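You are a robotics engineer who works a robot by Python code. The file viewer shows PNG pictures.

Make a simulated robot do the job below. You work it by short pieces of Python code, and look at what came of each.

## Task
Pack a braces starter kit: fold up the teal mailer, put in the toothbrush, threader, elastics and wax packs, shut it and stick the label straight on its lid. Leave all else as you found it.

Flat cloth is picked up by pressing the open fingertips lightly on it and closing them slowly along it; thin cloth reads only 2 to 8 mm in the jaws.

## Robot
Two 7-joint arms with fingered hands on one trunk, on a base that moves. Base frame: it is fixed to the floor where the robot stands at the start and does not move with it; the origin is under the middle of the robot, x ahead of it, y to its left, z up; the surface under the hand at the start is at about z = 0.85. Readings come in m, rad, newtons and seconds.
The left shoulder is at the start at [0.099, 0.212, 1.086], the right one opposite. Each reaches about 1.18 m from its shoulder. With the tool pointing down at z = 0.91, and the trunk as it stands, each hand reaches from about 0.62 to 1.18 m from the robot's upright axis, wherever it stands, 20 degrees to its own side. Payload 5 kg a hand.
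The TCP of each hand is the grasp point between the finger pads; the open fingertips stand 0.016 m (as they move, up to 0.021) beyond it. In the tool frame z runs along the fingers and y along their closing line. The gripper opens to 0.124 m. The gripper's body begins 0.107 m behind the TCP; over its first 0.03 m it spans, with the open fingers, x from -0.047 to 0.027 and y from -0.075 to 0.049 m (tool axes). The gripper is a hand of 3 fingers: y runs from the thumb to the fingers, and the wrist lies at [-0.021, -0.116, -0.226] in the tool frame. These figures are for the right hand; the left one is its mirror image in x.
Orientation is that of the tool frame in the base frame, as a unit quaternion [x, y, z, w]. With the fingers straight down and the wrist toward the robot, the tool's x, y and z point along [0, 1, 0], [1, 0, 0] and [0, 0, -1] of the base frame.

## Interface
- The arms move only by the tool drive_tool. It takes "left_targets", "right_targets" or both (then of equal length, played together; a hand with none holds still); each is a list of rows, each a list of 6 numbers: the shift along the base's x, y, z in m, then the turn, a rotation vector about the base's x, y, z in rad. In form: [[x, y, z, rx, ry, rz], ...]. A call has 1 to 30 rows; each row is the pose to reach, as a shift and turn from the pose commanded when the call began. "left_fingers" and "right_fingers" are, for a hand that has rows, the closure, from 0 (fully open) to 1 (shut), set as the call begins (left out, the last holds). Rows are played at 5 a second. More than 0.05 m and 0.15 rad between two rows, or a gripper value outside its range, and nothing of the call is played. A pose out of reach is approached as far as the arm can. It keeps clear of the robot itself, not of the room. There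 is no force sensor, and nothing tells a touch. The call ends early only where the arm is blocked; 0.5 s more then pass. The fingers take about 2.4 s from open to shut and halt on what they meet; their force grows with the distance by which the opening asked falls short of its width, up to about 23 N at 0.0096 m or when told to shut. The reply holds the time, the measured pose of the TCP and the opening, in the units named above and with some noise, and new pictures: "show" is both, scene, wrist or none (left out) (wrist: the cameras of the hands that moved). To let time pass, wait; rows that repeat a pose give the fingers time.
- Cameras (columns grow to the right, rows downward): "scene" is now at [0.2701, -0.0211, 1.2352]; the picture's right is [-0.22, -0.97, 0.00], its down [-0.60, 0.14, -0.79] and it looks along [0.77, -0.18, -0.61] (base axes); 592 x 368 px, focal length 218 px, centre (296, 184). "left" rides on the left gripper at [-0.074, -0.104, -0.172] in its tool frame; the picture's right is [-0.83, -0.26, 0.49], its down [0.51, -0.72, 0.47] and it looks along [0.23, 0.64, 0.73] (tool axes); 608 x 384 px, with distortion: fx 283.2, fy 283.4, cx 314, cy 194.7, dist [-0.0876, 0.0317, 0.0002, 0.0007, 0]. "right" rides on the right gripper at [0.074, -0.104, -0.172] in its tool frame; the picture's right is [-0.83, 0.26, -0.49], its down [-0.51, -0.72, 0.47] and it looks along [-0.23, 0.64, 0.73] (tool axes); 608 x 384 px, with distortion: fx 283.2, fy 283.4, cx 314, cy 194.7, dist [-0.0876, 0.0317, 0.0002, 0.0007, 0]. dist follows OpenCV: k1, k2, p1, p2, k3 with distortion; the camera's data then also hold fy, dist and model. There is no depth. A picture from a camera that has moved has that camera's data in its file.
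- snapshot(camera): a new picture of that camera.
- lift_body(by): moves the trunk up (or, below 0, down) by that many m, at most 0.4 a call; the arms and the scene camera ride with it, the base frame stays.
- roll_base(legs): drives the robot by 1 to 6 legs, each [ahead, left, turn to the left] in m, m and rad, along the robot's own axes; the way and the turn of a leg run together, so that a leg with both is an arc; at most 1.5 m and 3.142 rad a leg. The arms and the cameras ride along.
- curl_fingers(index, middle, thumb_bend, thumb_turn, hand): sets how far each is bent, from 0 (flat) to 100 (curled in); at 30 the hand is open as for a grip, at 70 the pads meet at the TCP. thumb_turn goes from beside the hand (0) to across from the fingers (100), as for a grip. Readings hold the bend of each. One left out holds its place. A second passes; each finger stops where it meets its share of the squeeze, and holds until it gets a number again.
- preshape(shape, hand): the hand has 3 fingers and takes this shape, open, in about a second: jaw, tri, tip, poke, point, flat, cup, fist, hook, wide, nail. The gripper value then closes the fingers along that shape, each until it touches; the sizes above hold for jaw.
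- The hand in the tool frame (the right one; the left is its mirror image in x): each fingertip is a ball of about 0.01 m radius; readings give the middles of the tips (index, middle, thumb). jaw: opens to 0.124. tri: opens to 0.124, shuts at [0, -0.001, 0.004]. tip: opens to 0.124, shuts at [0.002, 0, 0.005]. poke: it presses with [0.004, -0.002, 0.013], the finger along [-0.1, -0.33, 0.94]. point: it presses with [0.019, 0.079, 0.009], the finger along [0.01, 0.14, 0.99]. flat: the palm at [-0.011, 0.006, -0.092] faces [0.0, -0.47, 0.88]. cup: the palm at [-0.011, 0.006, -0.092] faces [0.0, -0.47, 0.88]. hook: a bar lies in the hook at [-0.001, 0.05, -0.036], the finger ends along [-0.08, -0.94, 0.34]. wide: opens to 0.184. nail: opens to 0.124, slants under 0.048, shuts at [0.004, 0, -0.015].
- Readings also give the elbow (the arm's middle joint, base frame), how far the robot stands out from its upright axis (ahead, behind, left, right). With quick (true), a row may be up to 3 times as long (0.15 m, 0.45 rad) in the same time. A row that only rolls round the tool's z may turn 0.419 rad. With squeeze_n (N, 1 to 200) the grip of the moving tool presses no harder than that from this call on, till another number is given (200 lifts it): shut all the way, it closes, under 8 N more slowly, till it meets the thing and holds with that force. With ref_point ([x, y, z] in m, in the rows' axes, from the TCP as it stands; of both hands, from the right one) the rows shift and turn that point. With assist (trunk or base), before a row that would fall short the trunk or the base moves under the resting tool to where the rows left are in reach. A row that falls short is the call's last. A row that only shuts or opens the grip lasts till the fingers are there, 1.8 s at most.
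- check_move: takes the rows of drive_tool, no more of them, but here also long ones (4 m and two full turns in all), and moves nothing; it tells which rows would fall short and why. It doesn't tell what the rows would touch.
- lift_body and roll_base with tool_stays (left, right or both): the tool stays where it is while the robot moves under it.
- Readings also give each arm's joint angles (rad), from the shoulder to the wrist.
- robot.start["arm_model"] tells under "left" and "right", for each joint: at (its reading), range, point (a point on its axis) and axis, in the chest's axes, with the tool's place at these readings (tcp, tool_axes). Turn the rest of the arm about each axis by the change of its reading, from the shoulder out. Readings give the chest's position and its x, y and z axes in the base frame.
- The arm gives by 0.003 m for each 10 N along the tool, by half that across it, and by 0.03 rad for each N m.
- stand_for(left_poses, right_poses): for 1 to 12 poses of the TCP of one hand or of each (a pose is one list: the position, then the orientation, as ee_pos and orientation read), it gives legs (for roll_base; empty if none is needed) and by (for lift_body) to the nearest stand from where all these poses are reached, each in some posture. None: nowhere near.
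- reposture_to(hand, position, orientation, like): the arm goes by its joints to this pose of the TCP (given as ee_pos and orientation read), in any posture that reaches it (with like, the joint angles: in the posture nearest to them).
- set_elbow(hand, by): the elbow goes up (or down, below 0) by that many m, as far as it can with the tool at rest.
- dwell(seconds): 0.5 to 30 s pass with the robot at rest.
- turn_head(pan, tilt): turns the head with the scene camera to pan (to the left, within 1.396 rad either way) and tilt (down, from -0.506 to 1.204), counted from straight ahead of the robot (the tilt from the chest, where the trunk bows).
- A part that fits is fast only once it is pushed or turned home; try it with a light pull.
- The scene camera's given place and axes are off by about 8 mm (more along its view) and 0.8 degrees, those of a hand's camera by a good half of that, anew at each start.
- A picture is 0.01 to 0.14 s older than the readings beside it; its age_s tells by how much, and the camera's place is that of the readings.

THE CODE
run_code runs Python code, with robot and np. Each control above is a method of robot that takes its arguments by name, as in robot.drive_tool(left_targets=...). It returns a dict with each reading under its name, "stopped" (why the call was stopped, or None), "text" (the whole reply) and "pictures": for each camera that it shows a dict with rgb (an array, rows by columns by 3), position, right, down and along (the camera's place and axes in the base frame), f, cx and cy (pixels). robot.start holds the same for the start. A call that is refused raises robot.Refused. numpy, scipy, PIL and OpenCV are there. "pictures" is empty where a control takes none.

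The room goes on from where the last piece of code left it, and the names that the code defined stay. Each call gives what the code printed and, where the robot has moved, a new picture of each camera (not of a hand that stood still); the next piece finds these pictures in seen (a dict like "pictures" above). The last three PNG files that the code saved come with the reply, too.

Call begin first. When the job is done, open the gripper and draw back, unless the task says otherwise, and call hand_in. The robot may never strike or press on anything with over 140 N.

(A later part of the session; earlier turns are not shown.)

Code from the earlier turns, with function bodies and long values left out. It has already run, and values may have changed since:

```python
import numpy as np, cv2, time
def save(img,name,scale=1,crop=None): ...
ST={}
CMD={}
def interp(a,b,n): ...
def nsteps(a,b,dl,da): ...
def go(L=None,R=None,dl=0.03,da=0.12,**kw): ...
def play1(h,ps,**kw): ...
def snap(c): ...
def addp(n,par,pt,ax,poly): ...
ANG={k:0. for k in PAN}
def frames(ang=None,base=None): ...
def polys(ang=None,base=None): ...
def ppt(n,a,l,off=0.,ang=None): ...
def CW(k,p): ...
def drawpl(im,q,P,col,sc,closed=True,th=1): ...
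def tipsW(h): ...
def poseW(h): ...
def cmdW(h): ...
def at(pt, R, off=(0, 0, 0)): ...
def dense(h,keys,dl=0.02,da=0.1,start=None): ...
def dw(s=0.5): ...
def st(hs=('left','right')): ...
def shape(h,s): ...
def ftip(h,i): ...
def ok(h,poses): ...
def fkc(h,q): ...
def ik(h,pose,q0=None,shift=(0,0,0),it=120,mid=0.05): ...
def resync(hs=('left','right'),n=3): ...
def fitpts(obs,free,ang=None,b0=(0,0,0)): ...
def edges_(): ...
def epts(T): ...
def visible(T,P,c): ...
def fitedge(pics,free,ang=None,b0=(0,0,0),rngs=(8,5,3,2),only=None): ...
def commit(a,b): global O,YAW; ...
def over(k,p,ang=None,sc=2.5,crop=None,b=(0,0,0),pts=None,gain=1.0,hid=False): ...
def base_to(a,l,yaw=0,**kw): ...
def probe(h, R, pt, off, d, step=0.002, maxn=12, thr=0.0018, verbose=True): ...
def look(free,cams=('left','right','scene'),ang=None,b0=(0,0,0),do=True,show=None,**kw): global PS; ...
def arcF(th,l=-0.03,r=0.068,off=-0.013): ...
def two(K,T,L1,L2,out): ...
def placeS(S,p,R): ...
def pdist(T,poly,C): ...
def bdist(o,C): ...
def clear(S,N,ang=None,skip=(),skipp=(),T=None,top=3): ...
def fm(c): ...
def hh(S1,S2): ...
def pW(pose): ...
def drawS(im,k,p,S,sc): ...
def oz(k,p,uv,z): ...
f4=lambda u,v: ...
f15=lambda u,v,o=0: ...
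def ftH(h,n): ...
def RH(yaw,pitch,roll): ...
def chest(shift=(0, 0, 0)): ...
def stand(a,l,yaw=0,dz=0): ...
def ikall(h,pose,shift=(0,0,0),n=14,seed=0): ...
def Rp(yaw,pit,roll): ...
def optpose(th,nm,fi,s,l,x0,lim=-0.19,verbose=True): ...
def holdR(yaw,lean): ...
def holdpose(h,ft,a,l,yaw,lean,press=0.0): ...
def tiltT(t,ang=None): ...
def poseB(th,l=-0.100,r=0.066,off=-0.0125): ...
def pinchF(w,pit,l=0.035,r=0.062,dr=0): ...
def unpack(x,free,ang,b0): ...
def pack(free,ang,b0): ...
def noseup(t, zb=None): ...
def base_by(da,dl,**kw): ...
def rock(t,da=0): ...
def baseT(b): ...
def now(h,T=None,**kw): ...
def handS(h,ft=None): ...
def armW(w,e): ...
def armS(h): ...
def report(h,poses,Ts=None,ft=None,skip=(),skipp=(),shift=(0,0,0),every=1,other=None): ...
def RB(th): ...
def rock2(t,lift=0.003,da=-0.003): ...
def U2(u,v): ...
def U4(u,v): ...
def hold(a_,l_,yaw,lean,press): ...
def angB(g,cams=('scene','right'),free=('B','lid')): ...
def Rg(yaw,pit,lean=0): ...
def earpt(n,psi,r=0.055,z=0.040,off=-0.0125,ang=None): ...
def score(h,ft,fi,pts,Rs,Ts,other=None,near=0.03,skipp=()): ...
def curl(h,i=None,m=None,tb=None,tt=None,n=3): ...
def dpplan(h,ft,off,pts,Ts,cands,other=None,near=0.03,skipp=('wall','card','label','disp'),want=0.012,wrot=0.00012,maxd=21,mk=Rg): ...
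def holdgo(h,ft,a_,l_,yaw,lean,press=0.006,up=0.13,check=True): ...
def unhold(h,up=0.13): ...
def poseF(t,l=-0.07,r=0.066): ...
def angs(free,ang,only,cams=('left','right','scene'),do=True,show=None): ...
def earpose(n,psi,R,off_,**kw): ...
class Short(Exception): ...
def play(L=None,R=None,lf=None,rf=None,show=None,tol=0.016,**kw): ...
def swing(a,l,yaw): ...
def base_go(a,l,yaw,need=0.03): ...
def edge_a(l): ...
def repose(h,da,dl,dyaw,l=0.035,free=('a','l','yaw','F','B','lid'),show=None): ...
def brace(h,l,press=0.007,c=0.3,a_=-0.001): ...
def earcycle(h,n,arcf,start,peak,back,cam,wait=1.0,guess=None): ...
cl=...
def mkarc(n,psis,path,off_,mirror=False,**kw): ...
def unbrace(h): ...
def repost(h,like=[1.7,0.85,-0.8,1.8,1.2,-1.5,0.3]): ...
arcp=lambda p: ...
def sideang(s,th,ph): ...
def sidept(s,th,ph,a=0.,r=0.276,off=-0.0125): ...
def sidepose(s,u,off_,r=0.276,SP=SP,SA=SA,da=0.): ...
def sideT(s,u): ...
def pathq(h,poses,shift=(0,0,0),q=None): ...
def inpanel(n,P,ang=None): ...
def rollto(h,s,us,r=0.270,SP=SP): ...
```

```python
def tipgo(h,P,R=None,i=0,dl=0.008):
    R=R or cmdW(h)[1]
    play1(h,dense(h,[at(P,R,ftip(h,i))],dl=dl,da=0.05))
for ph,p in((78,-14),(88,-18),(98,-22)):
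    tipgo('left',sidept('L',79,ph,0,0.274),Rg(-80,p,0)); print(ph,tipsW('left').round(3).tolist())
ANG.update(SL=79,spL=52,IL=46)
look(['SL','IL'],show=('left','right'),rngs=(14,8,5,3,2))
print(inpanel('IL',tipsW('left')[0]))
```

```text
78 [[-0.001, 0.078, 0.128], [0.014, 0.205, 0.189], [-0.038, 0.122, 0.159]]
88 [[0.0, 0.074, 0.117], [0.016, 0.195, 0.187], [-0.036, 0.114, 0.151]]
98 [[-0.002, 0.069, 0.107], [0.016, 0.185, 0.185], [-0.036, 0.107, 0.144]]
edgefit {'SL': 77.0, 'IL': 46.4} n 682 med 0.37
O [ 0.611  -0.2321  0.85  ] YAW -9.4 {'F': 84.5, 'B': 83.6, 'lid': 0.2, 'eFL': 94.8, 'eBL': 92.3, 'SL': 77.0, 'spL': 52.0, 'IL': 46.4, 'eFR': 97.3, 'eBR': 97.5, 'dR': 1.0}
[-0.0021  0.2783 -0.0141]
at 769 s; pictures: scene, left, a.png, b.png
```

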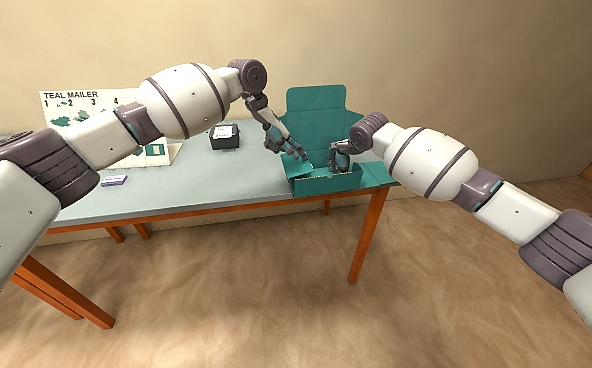

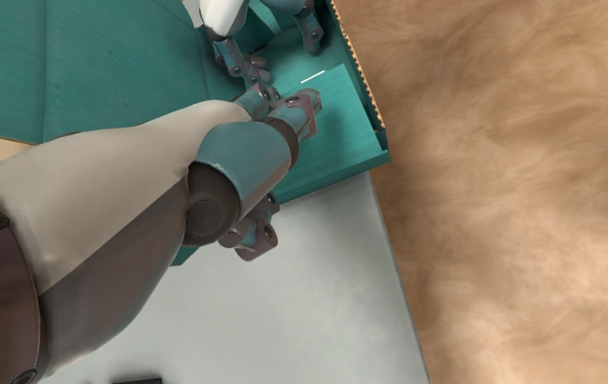

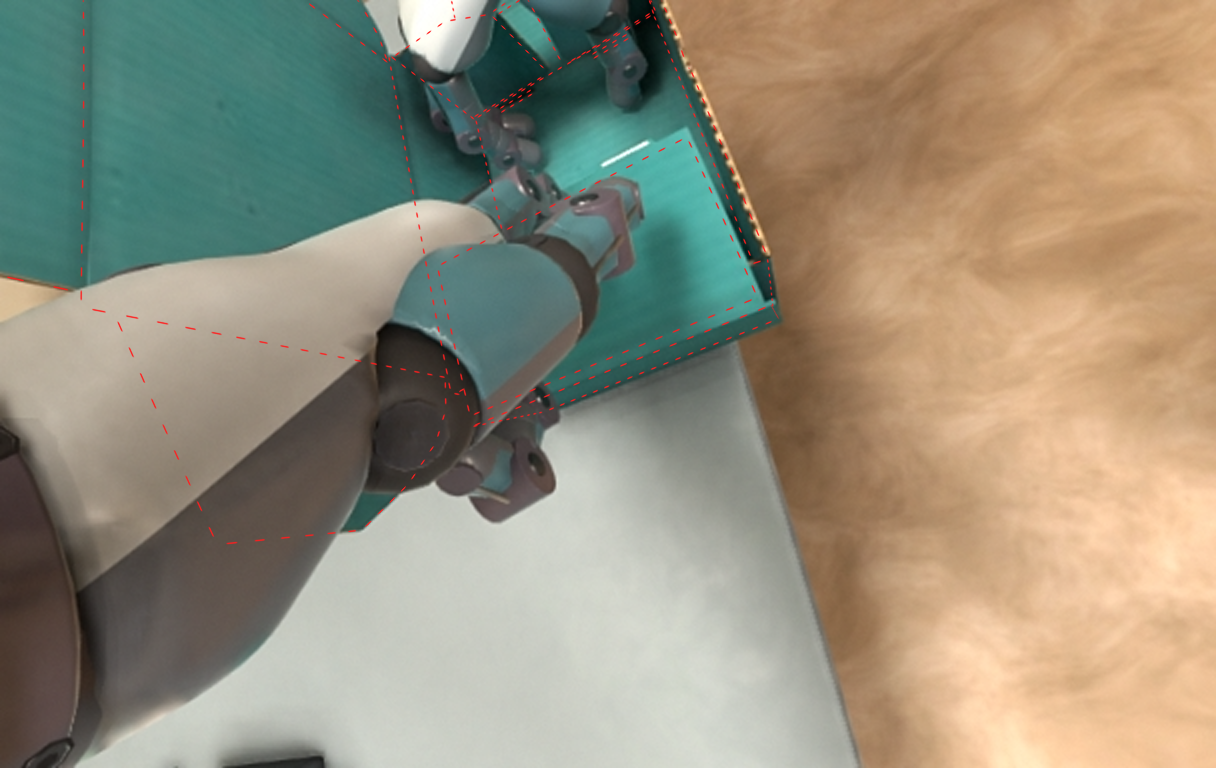

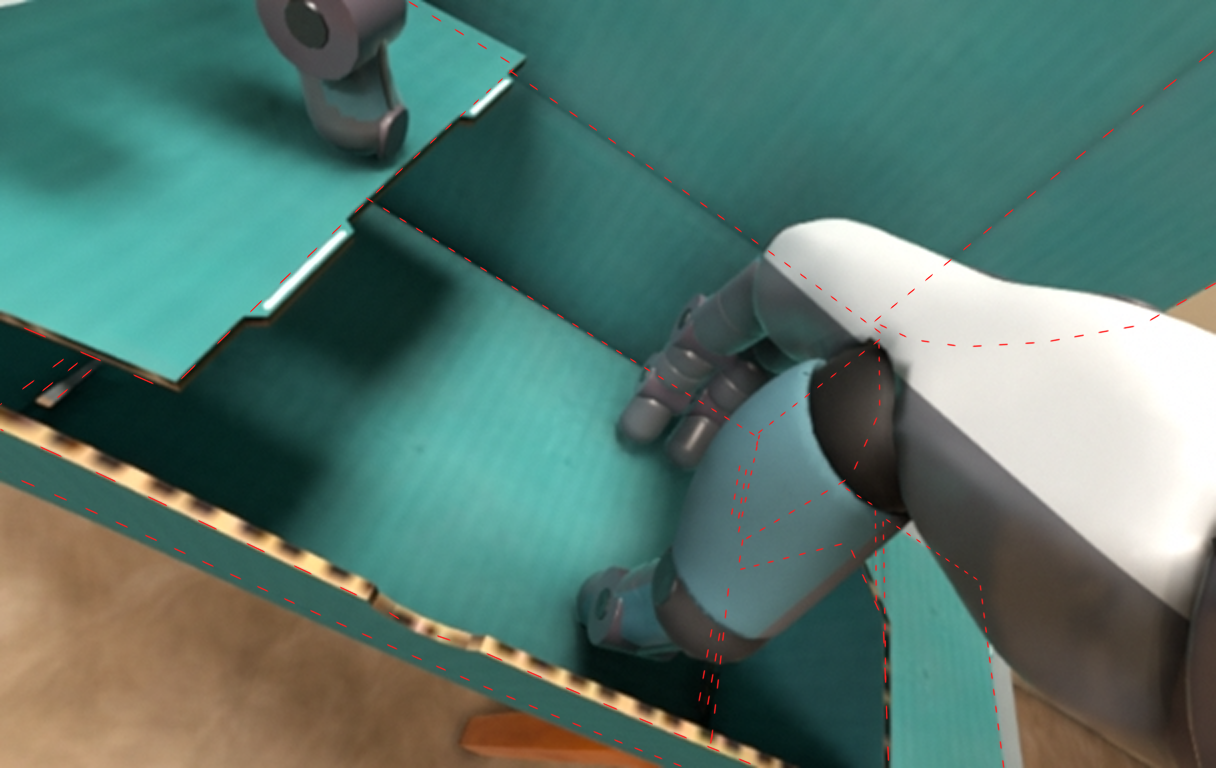

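```python
it_=ftip('left',0)
ks=[at(sidept('L',t,ph,0,0.274),Rg(-82,p,0),it_) for t,ph,p in((73,88,-15),(66,74,-8),(58,60,0),(50,48,5),(44,36,8))]+[at((-0.01,0.27,0.17),Rg(-85,8,0),it_)]
play(L=dense('left',ks,dl=0.012))
shape('left','jaw'); st(['left'])
ANG.update(SL=53,spL=30,IL=26)
look(['SL','IL'],show=('left','right','scene'),rngs=(20,12,8,5,3,2))
```

```text
left W [0.0045 0.3885 0.1163] err mm [0.2 0.9 1.7] rot [-0.  -0.1  0.4] gap 0.1129 bend [29.0, 37.0, 32.0, 92.0] 
   tips [[0.0019, 0.3142, 0.124], [0.0246, 0.3293, 0.1199], [-0.0118, 0.4503, 0.1027]] 
   q [1.634, 1.045, -0.97, 1.497, 1.908, -1.203, -0.864] elb [-0.35  0.78  0.25]
edgefit {'SL': 55.4, 'IL': 22.5} n 874 med 0.29
O [ 0.611  -0.2321  0.85  ] YAW -9.4 {'F': 84.5, 'B': 83.6, 'lid': 0.2, 'eFL': 94.8, 'eBL': 92.3, 'SL': 55.4, 'spL': 30.0, 'IL': 22.5, 'eFR': 97.3, 'eBR': 97.5, 'dR': 1.0}
at 774 s; pictures: scene, left, a.png, b.png, c.png
```

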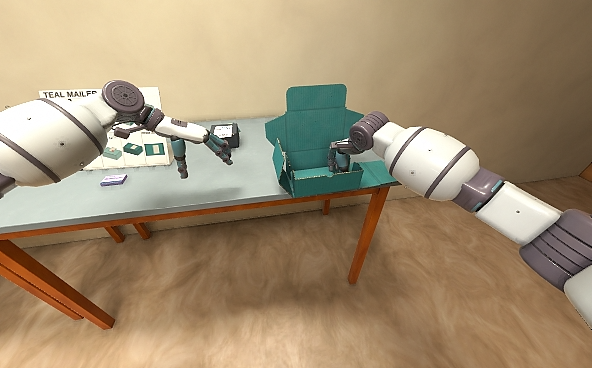

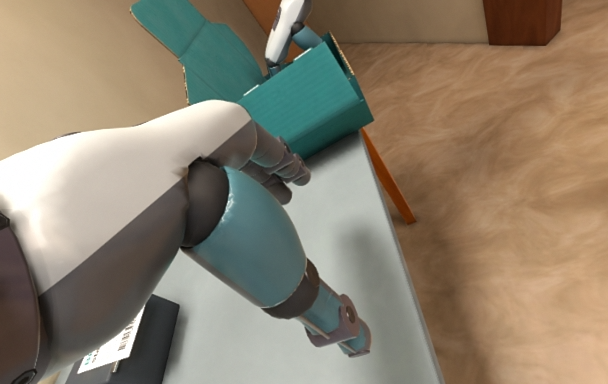

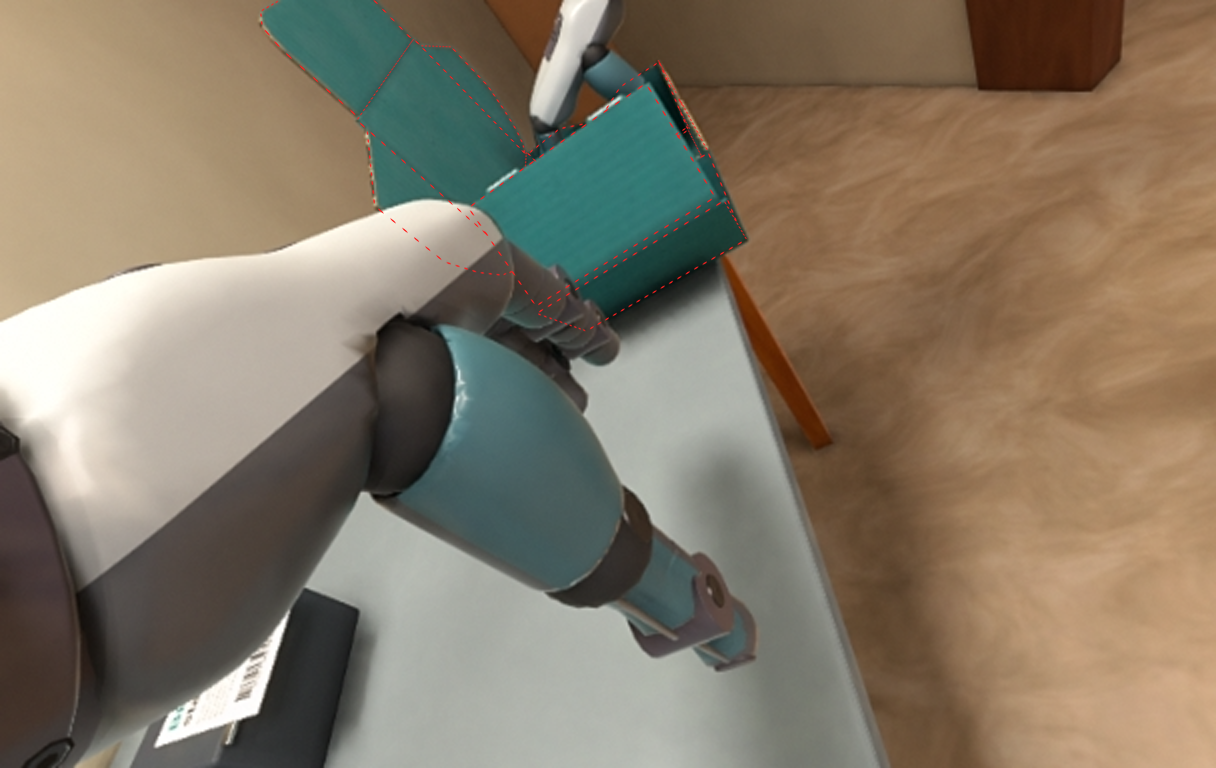

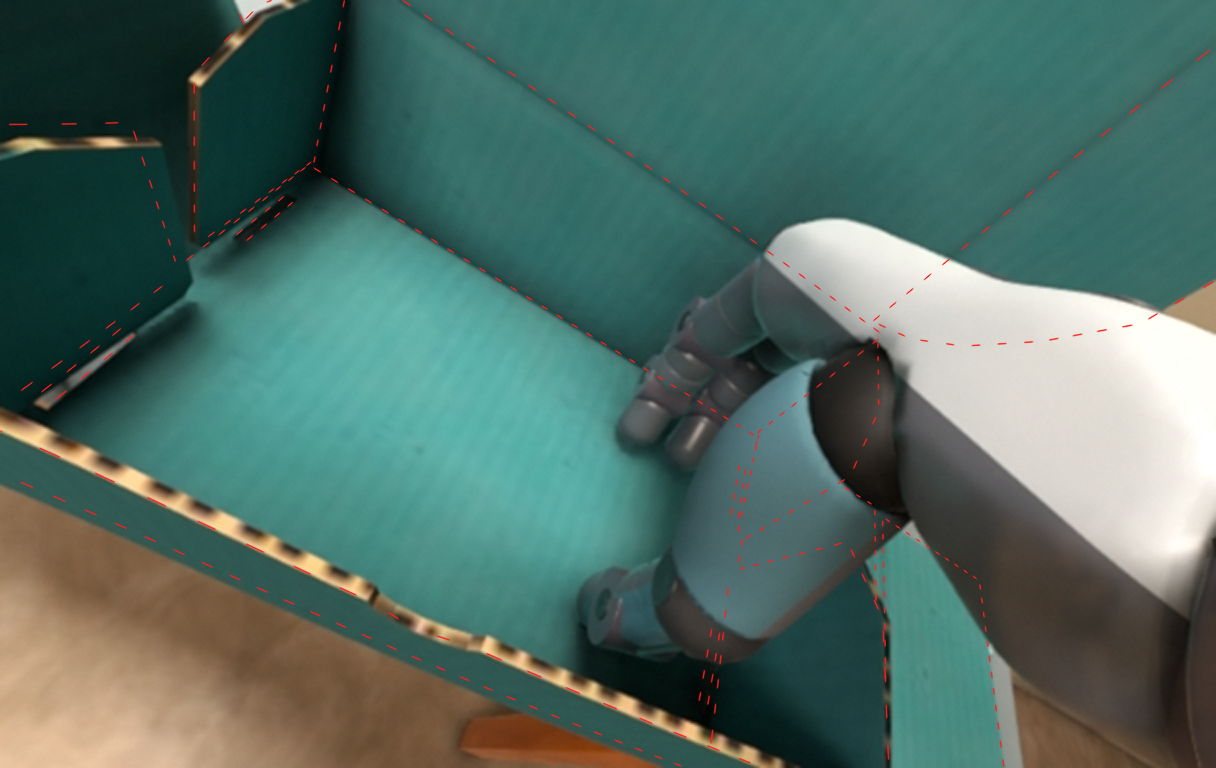

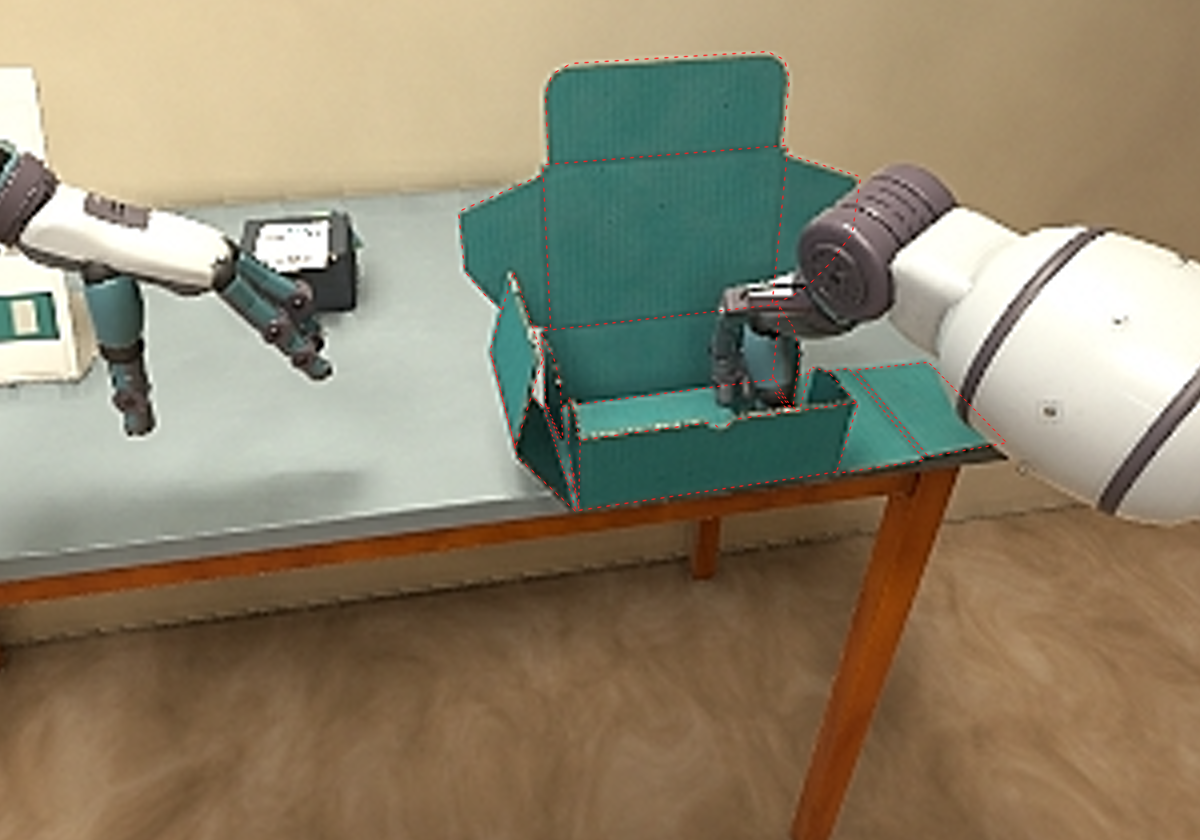

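```python
def jawft(h,c):
    y=0.0105+0.061*(1-c); s=1 if h=='right' else -1
    return np.array([[s*0.009,y,0.0045],[s*-0.016,y,0.0055],[0,-y,0.0035]])
def sgn(s): return 1 if s=='L' else -1
def thpt(s,th,rt=0.058,off=-0.012): return ppt('S'+s,0,sgn(s)*(0.1205+rt),off,sideang(s,th,0))
def fingpose(s,th,ph,pit,c,r=0.272,yaw=88,off=-0.012):
    return at(sidept(s,th,ph,0,r,off),Rg(-sgn(s)*yaw,pit,0),(0,0.0105+0.061*(1-c),0.005))
def rollpose(s,th,ph,rt=0.058,r=0.272,yaw=88,offt=-0.012,off=-0.012):
    Pt=thpt(s,th,rt,offt); Pf=sidept(s,th,ph,0,r,off); d=Pf-Pt
    pit=np.degrees(np.arctan2(d[2],-sgn(s)*d[1])); c=1-(np.linalg.norm(d)/2-0.0105)/0.061
    return at((Pt+Pf)/2,Rg(-sgn(s)*yaw,pit,0),(0,0,0.004)),c,pit
go(L=cmdW('left') and CMD['left'],lf=0.0); shape('left','jaw'); st(['left'])
oth=np.vstack([placeS(handS('right')[0],*poseW('right')),armS('right')])
A_=[(50,35,35),(55,52,35),(66,70,33),(75,90,28)]
report('left',[fingpose('L',t,p,pi,0) for t,p,pi in A_],Ts=[frames(sideang('L',max(t,55),max(p,52))) for t,p,pi in A_],ft=jawft('left',0),skip=('idxT','midT'),other=oth)
for th,ph,rt in[(75,92,.058),(82,92,.058),(89,92,.058),(89,105,.058),(89,120,.058),(89,135,.056),(89,150,.05),(89,165,.042),(90,180,.035)]:
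    ps,c,pit=rollpose('L',th,ph,rt); print(th,ph,'c %.2f pit %.0f'%(c,pit),end='  ')
    report('left',[ps],Ts=frames(sideang('L',th,ph)),ft=jawft('left',c),skip=('idxT','midT','thbT'),other=oth)
```

```text
left W [0.0044 0.3885 0.1164] err mm [0.1 0.9 1.8] rot [-0.   0.1  0.4] gap 0.1224 bend [30.0, 30.0, 30.0, 97.0] 
   tips [[0.0021, 0.316, 0.1225], [0.0261, 0.3192, 0.1216], [-0.0022, 0.46, 0.1046]] 
   q [1.634, 1.045, -0.97, 1.497, 1.906, -1.203, -0.864] elb [-0.35  0.78  0.25]
0 ik 0.000 mg 0.65 [ 1.4  0.9 -0.8  1.5  2.2 -0.9 -1.2] IL/mid:38 table/thbT:40 spL/idx:59 hh 182
1 ik 0.000 mg 0.68 [ 1.4  0.9 -0.8  1.5  2.2 -0.9 -1.1] IL/mid:10 table/thbT:47 spL/idx:57 hh 155
2 ik 0.000 mg 0.76 [ 1.5  0.8 -0.9  1.5  2.1 -0.9 -1. ] IL/idx:12 table/thbT:48 spL/idx:52 hh 123
3 ik 0.000 mg 0.86 [ 1.6  0.8 -1.   1.4  2.  -0.9 -0.9] IL/idx:10 table/thbT:39 eFL/idx:40 hh 108
75 92 c 0.45 pit 42  0 ik 0.000 mg 0.70 [ 1.4  0.7 -0.8  1.4  2.2 -0.8 -1.2] SL/thb:6 IL/idx:11 spL/thb:12 hh 106
82 92 c 0.45 pit 35  0 ik 0.000 mg 0.83 [ 1.5  0.7 -0.9  1.4  2.  -0.8 -1. ] SL/thb:6 IL/idx:11 spL/thb:12 hh 95
89 92 c 0.45 pit 28  0 ik 0.000 mg 0.95 [ 1.6  0.7 -1.   1.4  1.9 -0.9 -0.9] SL/thb:6 IL/idx:11 spL/thb:12 hh 82
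89 105 c 0.49 pit 19  0 ik 0.000 mg 1.03 [ 1.6  0.6 -1.   1.4  1.8 -1.  -0.8] SL/thb:4 spL/thb:10 IL/idx:11 hh 73
89 120 c 0.54 pit 7  0 ik 0.000 mg 0.93 [ 1.7  0.6 -1.1  1.3  1.7 -1.1 -0.6] SL/thb:3 spL/thb:6 IL/idx:11 hh 65
89 135 c 0.60 pit -3  0 ik 0.000 mg 0.81 [ 1.8  0.5 -1.2  1.3  1.6 -1.2 -0.6] SL/thb:1 spL/thb:3 IL/thb:9 hh 66
89 150 c 0.68 pit -10  0 ik 0.000 mg 0.72 [ 1.8  0.5 -1.2  1.2  1.5 -1.3 -0.5] SL/thb:-0 spL/thb:0 IL/thb:6 hh 69
89 165 c 0.78 pit -16  0 ik 0.000 mg 0.66 [ 1.8  0.5 -1.3  1.2  1.5 -1.3 -0.5] SL/thb:-2 spL/thb:-1 IL/thb:4 hh 69
90 180 c 0.91 pit -23  0 ik 0.000 mg 0.58 [ 1.9  0.4 -1.3  1.2  1.4 -1.4 -0.5] SL/thb:-7 spL/thb:-7 IL/thb:-3 hh 68
at 776 s; pictures: scene, left
```

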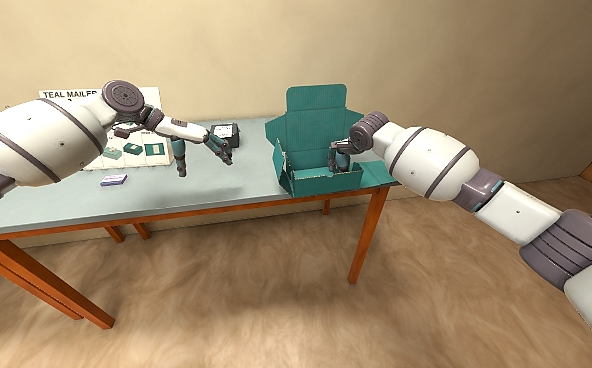

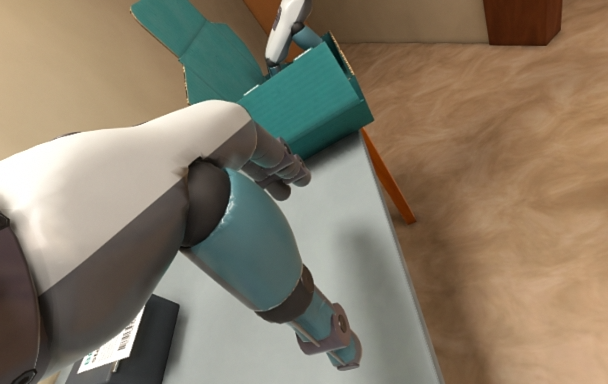

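```python
h='left';s='L'
ks=[fingpose(s,42,25,30,0)]
play1(h,dense(h,ks,dl=0.025))
play1(h,dense(h,[fingpose(s,t,p,pi,0) for t,p,pi in A_],dl=0.008,da=0.05)); print(tipsW(h).round(4).tolist())
def hk(h): return 'lf' if h=='left' else 'rf'
def stepc(h,ps,c,n=3,**kw):
    play1(h,interp(CMD[h],ps,max(n,nsteps(CMD[h],ps,0.008,0.06))),**{hk(h):float(np.clip(c,0,1))},**kw)
for c,p in((0.12,31),(0.24,35),(0.34,38)):
    stepc(h,fingpose(s,75,90,p,c),c,squeeze_n=200); print(c,tipsW(h).round(4).tolist())
for th,ph,rt in[(77,92,.055),(83,92,.054),(89,92,.053)]:
    ps,c,pit=rollpose(s,th,ph,rt,r=0.270); stepc(h,ps,c if th==77 else cl); cl=c if th==77 else cl
    print(th,ph,round(c,2),tipsW(h).round(4).tolist())
st()
ANG.update(SL=88,spL=50,IL=43)
look(['SL','IL'],show=('left','right','scene'),rngs=(12,8,5,3,2))
```

```text
[[-0.0087, 0.0797, 0.1173], [0.0153, 0.0799, 0.1165], [-0.0046, 0.2076, 0.0511]]
0.12 [[-0.0102, 0.0879, 0.1097], [0.0146, 0.0834, 0.1145], [-0.0059, 0.1842, 0.0525]]
0.24 [[-0.0093, 0.0851, 0.1152], [0.0153, 0.084, 0.1157], [-0.0038, 0.1743, 0.0545]]
0.34 [[-0.0071, 0.0827, 0.1136], [0.0155, 0.0829, 0.1137], [-0.0029, 0.1634, 0.0521]]
77 92 0.45 [[-0.0069, 0.0814, 0.1068], [0.0172, 0.0802, 0.1093], [-0.0009, 0.1386, 0.0573]]
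83 92 0.45 [[-0.0076, 0.0664, 0.1067], [0.0167, 0.0673, 0.1068], [-0.0015, 0.1379, 0.0559]]
89 92 0.45 [[-0.0065, 0.0574, 0.1005], [0.0176, 0.0601, 0.1], [-0.0014, 0.134, 0.0559]]
left W [0.0005 0.0979 0.0823] err mm [0.6 0.1 1.4] rot [ 0.1  0.3 -0.1] gap 0.0671 bend [48.0, 48.0, 49.0, 100.0] 
   tips [[-0.0065, 0.0574, 0.1005], [0.0176, 0.0601, 0.1], [-0.0014, 0.134, 0.0559]] 
   q [1.545, 0.665, -0.969, 1.382, 2.002, -0.838, -0.974] elb [-0.29  0.63  0.17]
right W [ 0.0016 -0.0582  0.0186] err mm [-0.4  1.8  7.1] rot [ 0.4 -0.  -0.3] gap 0.0558 bend [52.0, 52.0, 52.0, 100.0] 
   tips [[0.0386, -0.0508, 0.0129], [0.0395, -0.0736, 0.0135], [-0.0373, -0.058, 0.0147]] 
   q [1.696, 0.531, -1.173, 1.407, 0.897, -1.121, 0.534] elb [-0.52 -0.26  0.2 ]
edgefit {'SL': 90.2, 'IL': 39.6} n 679 med 0.32
O [ 0.611  -0.2321  0.85  ] YAW -9.4 {'F': 84.5, 'B': 83.6, 'lid': 0.2, 'eFL': 94.8, 'eBL': 92.3, 'SL': 90.2, 'spL': 50.0, 'IL': 39.6, 'eFR': 97.3, 'eBR': 97.5, 'dR': 1.0}
at 790 s; pictures: scene, left, a.png, b.png, c.png
```

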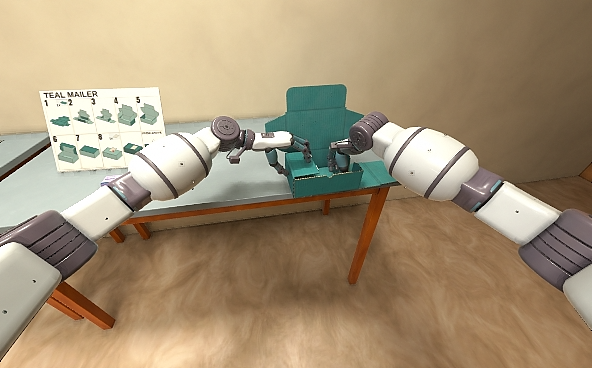

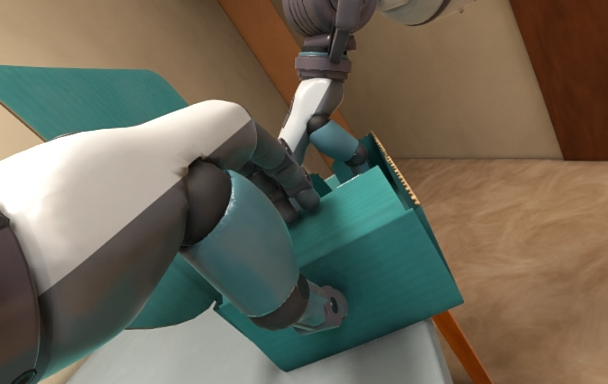

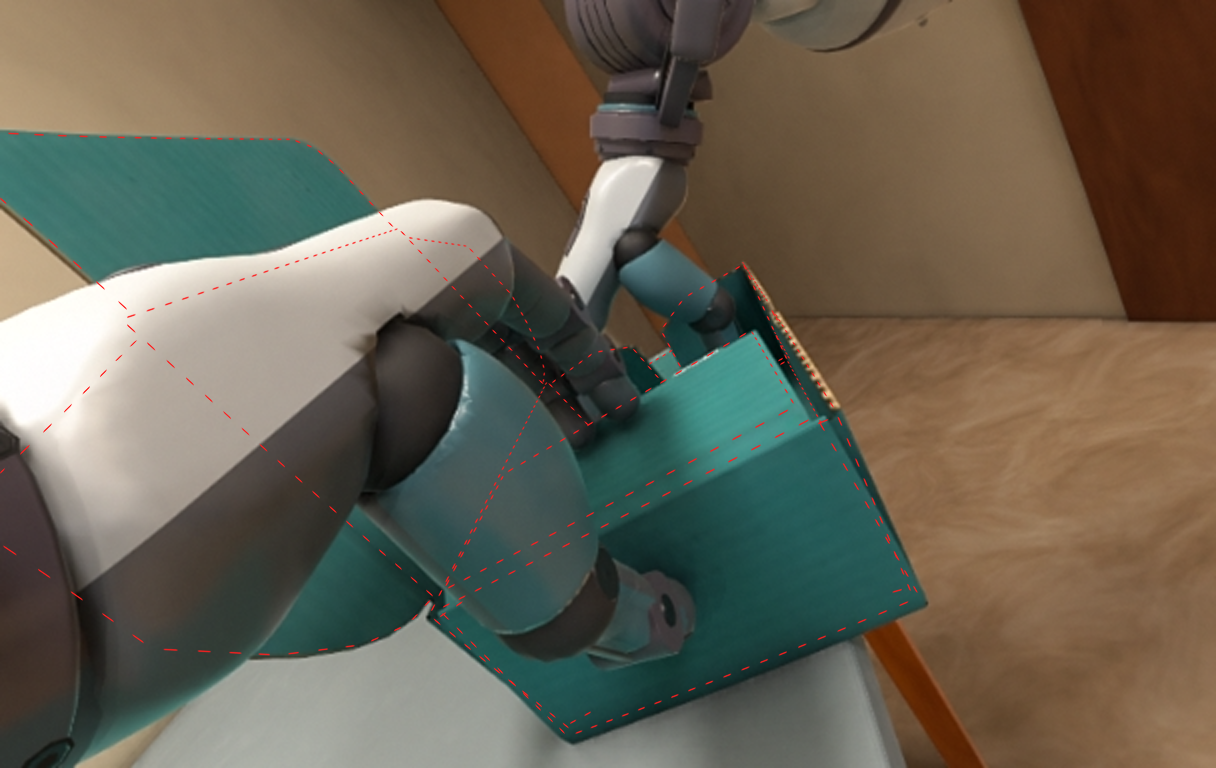

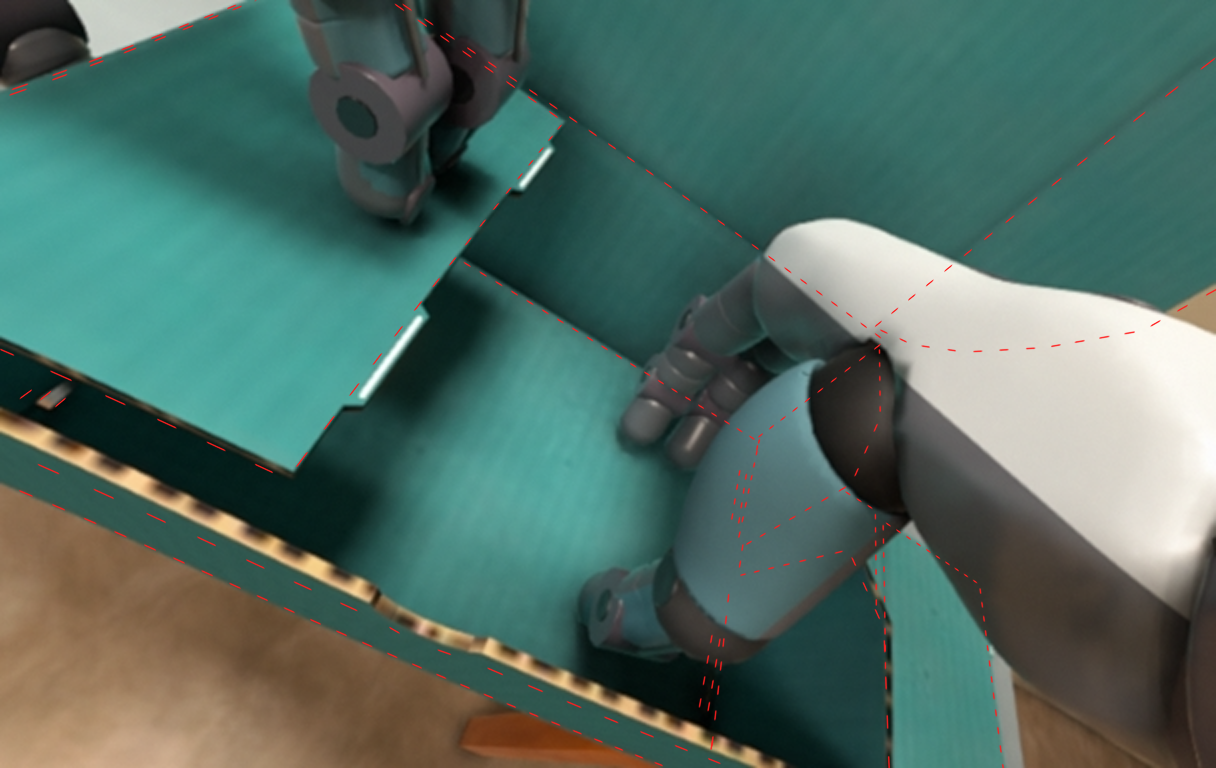

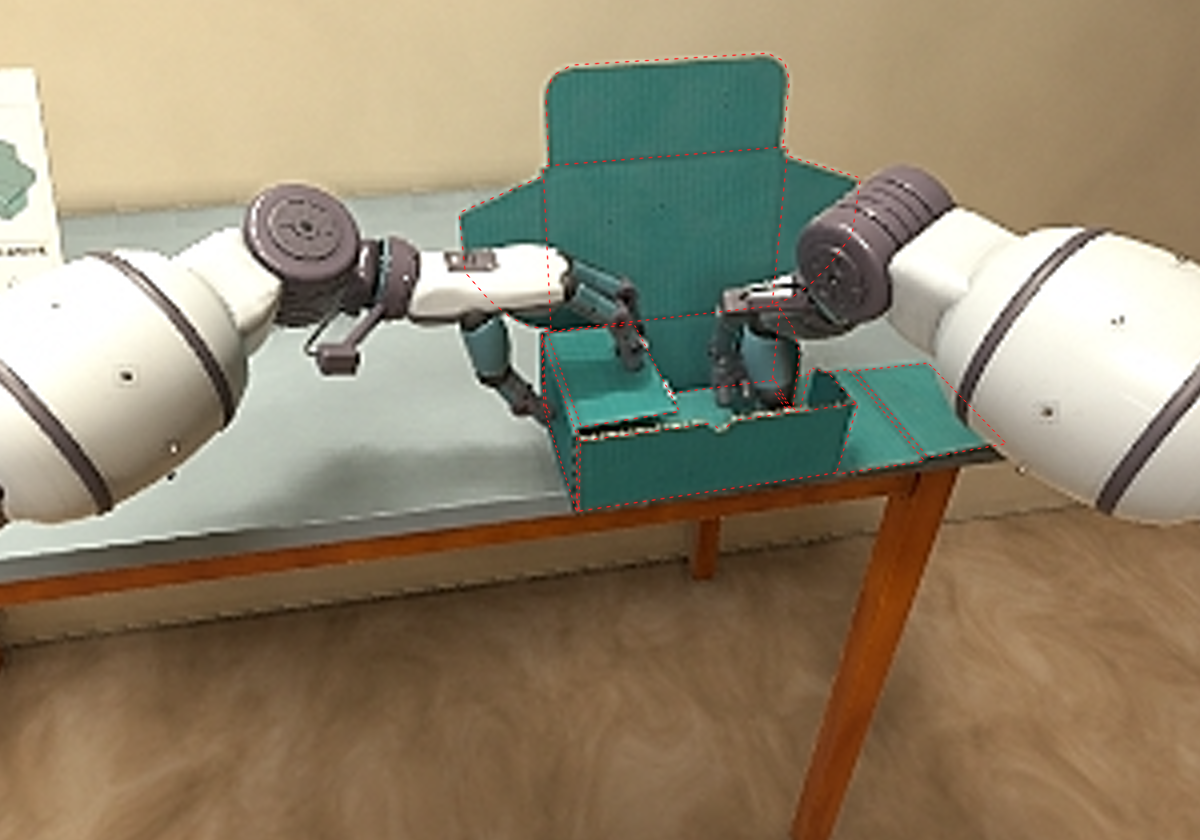

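```python
RT=lambda ph: float(np.interp(ph,[92,120,135,150,165,180],[.053,.047,.042,.036,.031,.028]))
def rollseq(h,s,phs,th=89.5,r=0.269,**kw):
    for ph in phs:
        ps,c,pit=rollpose(s,th,ph,RT(ph),r=r,**kw); stepc(h,ps,c)
        print(ph,'c %.2f pit %.0f gap %.4f'%(c,pit,ST[h+'_finger_gap']),tipsW(h).round(4).tolist(),((poseW(h)[0]-cmdW(h)[0])*1000).round(1))
rollseq('left','L',[106,120,135])
ANG.update(SL=89,spL=70,IL=64)
look(['SL','IL','F'],show=('left','right','scene'),rngs=(12,8,5,3,2))
```

```text
106 c 0.49 pit 24 gap 0.0615 [[-0.0069, 0.0579, 0.085], [0.0171, 0.0584, 0.0865], [-0.0022, 0.1339, 0.0545]] [-0.6  0.4  1.6]
120 c 0.54 pit 16 gap 0.0551 [[-0.0063, 0.0603, 0.0704], [0.0184, 0.0588, 0.0716], [0.0001, 0.1321, 0.0515]] [ 1.3 -0.8  2.1]
135 c 0.61 pit 10 gap 0.0486 [[-0.0077, 0.0657, 0.057], [0.016, 0.0647, 0.0577], [-0.0003, 0.1329, 0.0468]] [-0.6 -0.9  2.6]
edgefit {'SL': 88.7, 'IL': 60.6, 'F': 85.0} n 745 med 0.31
O [ 0.611  -0.2321  0.85  ] YAW -9.4 {'F': 85.0, 'B': 83.6, 'lid': 0.2, 'eFL': 94.8, 'eBL': 92.3, 'SL': 88.7, 'spL': 70.0, 'IL': 60.6, 'eFR': 97.3, 'eBR': 97.5, 'dR': 1.0}
at 793 s; pictures: scene, left, a.png, b.png, c.png
```

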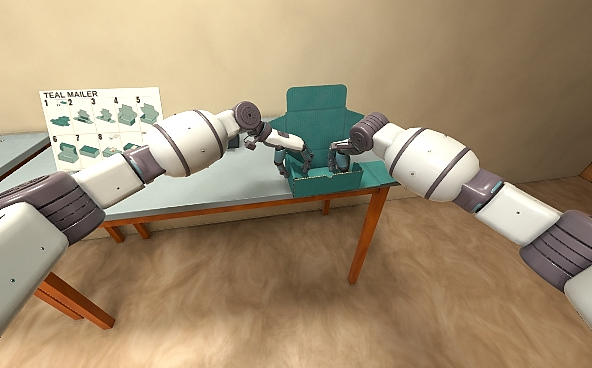

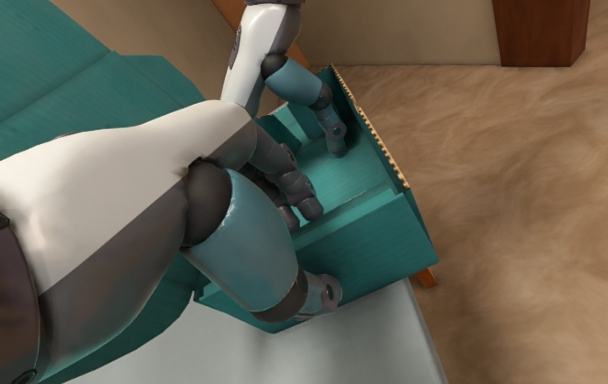

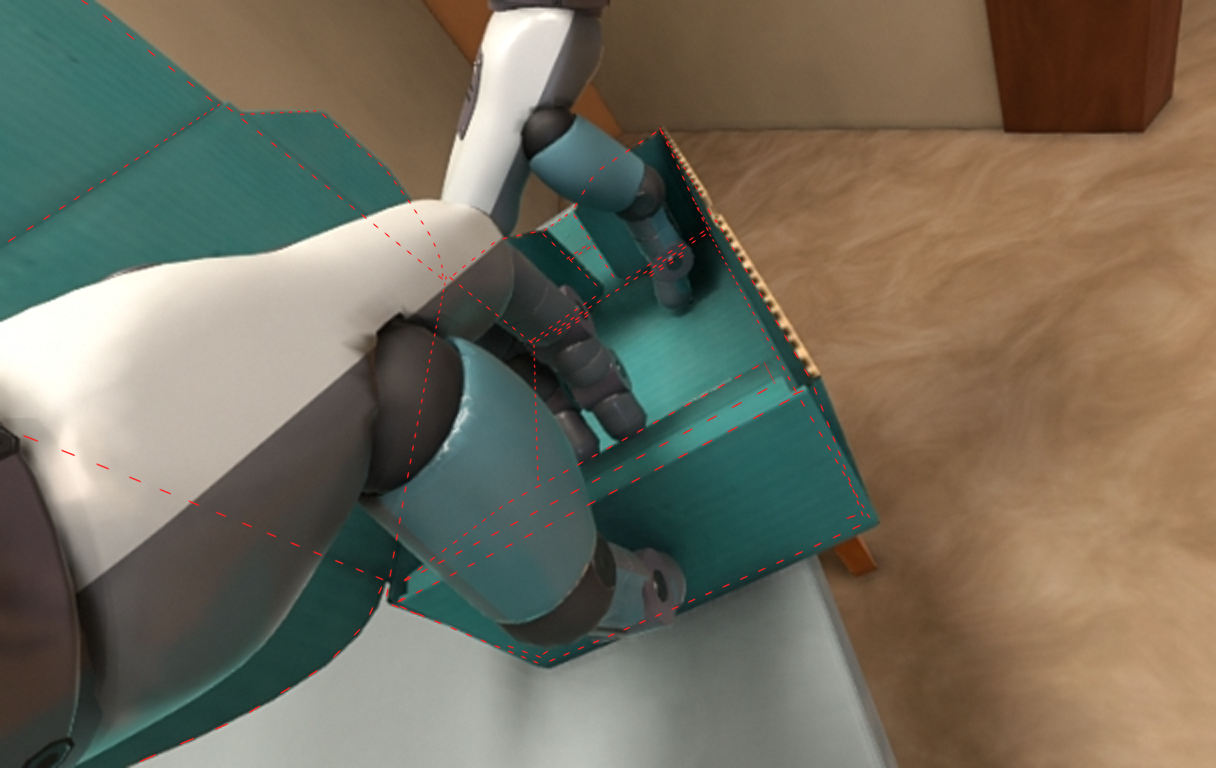

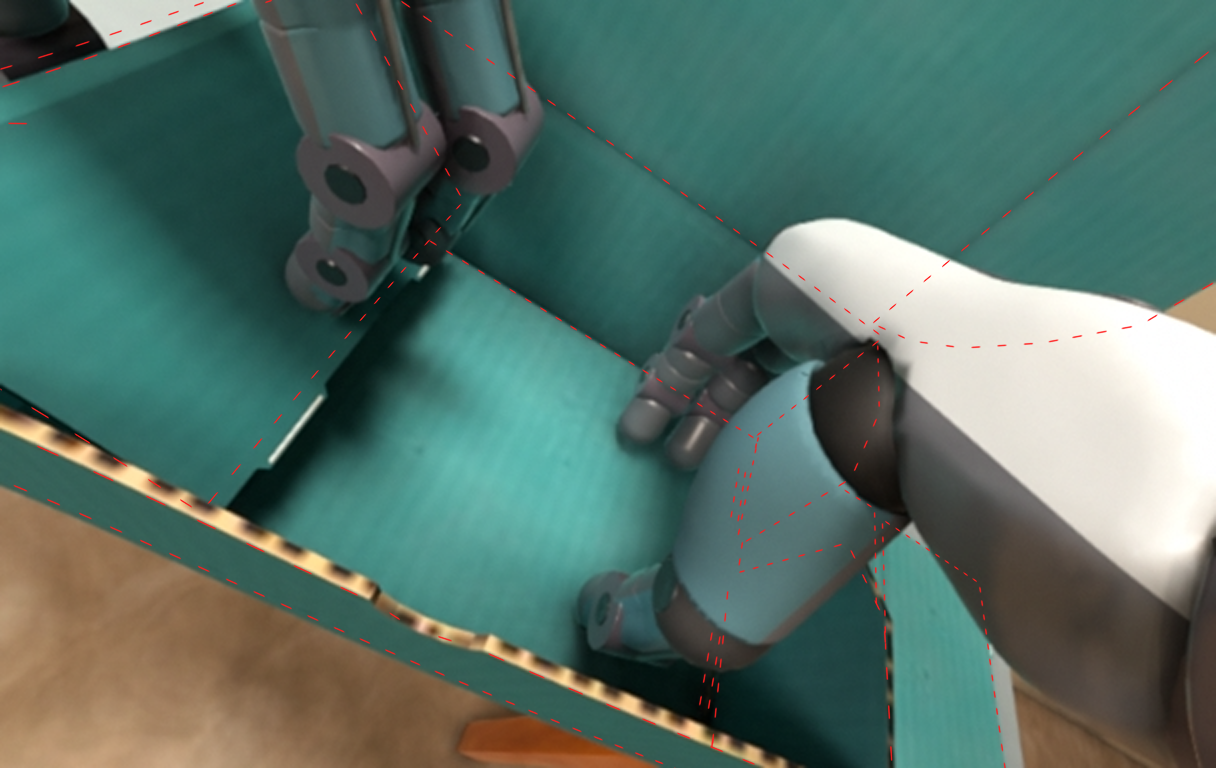

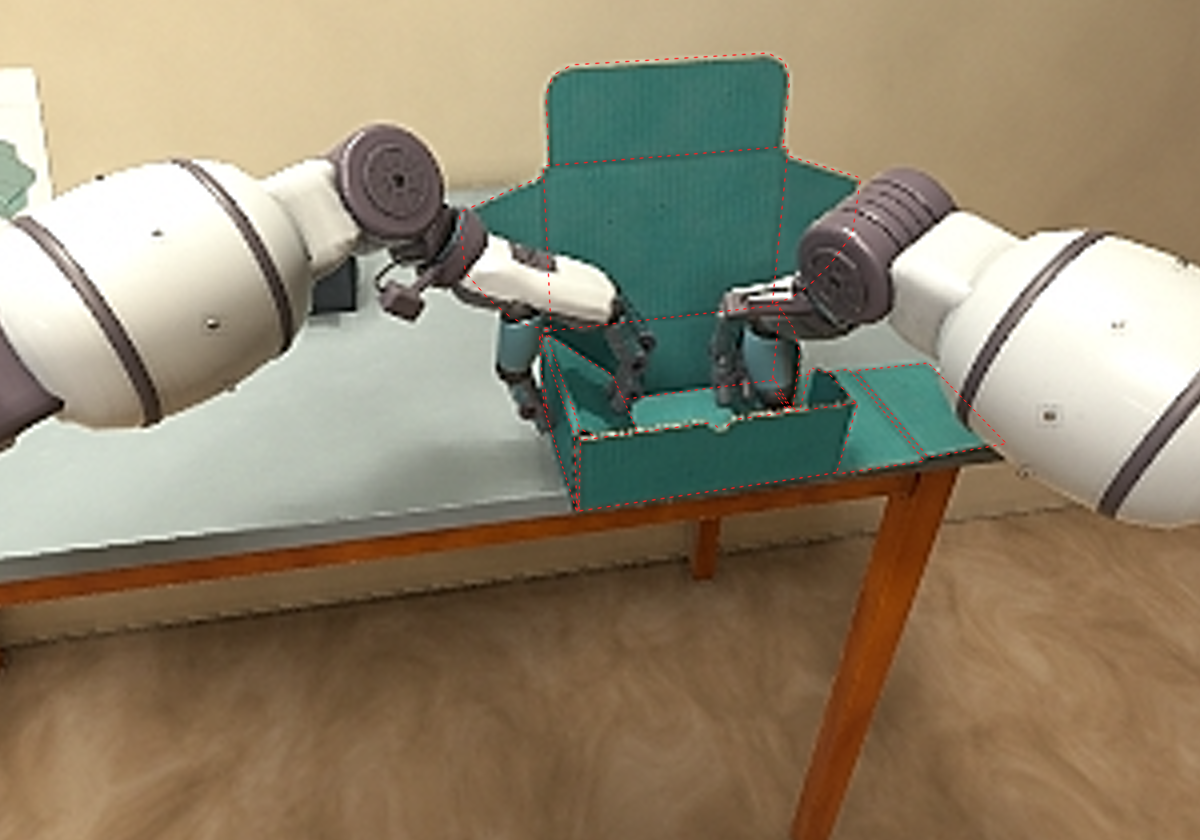

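```python
rollseq('left','L',[148,160,170])
save(snap('right')['rgb'],'a.png',3,crop=(0,0,330,260))
rollseq('left','L',[180],th=90)
dw(0.5); st(['left'])
save(snap('right')['rgb'],'b.png',3,crop=(0,0,330,260))
```

```text
148 c 0.69 pit 6 gap 0.0375 [[-0.0069, 0.0761, 0.0453], [0.017, 0.0757, 0.0461], [-0.0003, 0.1317, 0.0412]] [-0.3 -0.4  2.1]
160 c 0.77 pit 2 gap 0.0271 [[-0.0075, 0.0926, 0.0399], [0.0164, 0.0907, 0.039], [0.0001, 0.1299, 0.0389]] [0.3 2.7 3. ]
170 c 0.84 pit -1 gap 0.0227 [[-0.0077, 0.0956, 0.0352], [0.0156, 0.0957, 0.0355], [-0.0015, 0.1298, 0.0362]] [-0.9 -0.5  3.5]
180 c 0.93 pit -5 gap 0.0196 [[-0.0086, 0.1012, 0.0328], [0.0145, 0.0998, 0.0334], [-0.0012, 0.1301, 0.0355]] [-1.  -1.8  5.1]
left W [-0.0009  0.1158  0.0372] err mm [-1.  -1.4  5. ] rot [-0.3 -0.2  0. ] gap 0.0191 bend [69.0, 67.0, 65.0, 100.0] 
   tips [[-0.0085, 0.1016, 0.0327], [0.0145, 0.1002, 0.0334], [-0.0011, 0.1303, 0.0357]] 
   q [1.834, 0.569, -1.321, 1.297, 1.639, -1.131, -0.592] elb [-0.25  0.57  0.26]
at 799 s; pictures: scene, left, a.png, b.png
```

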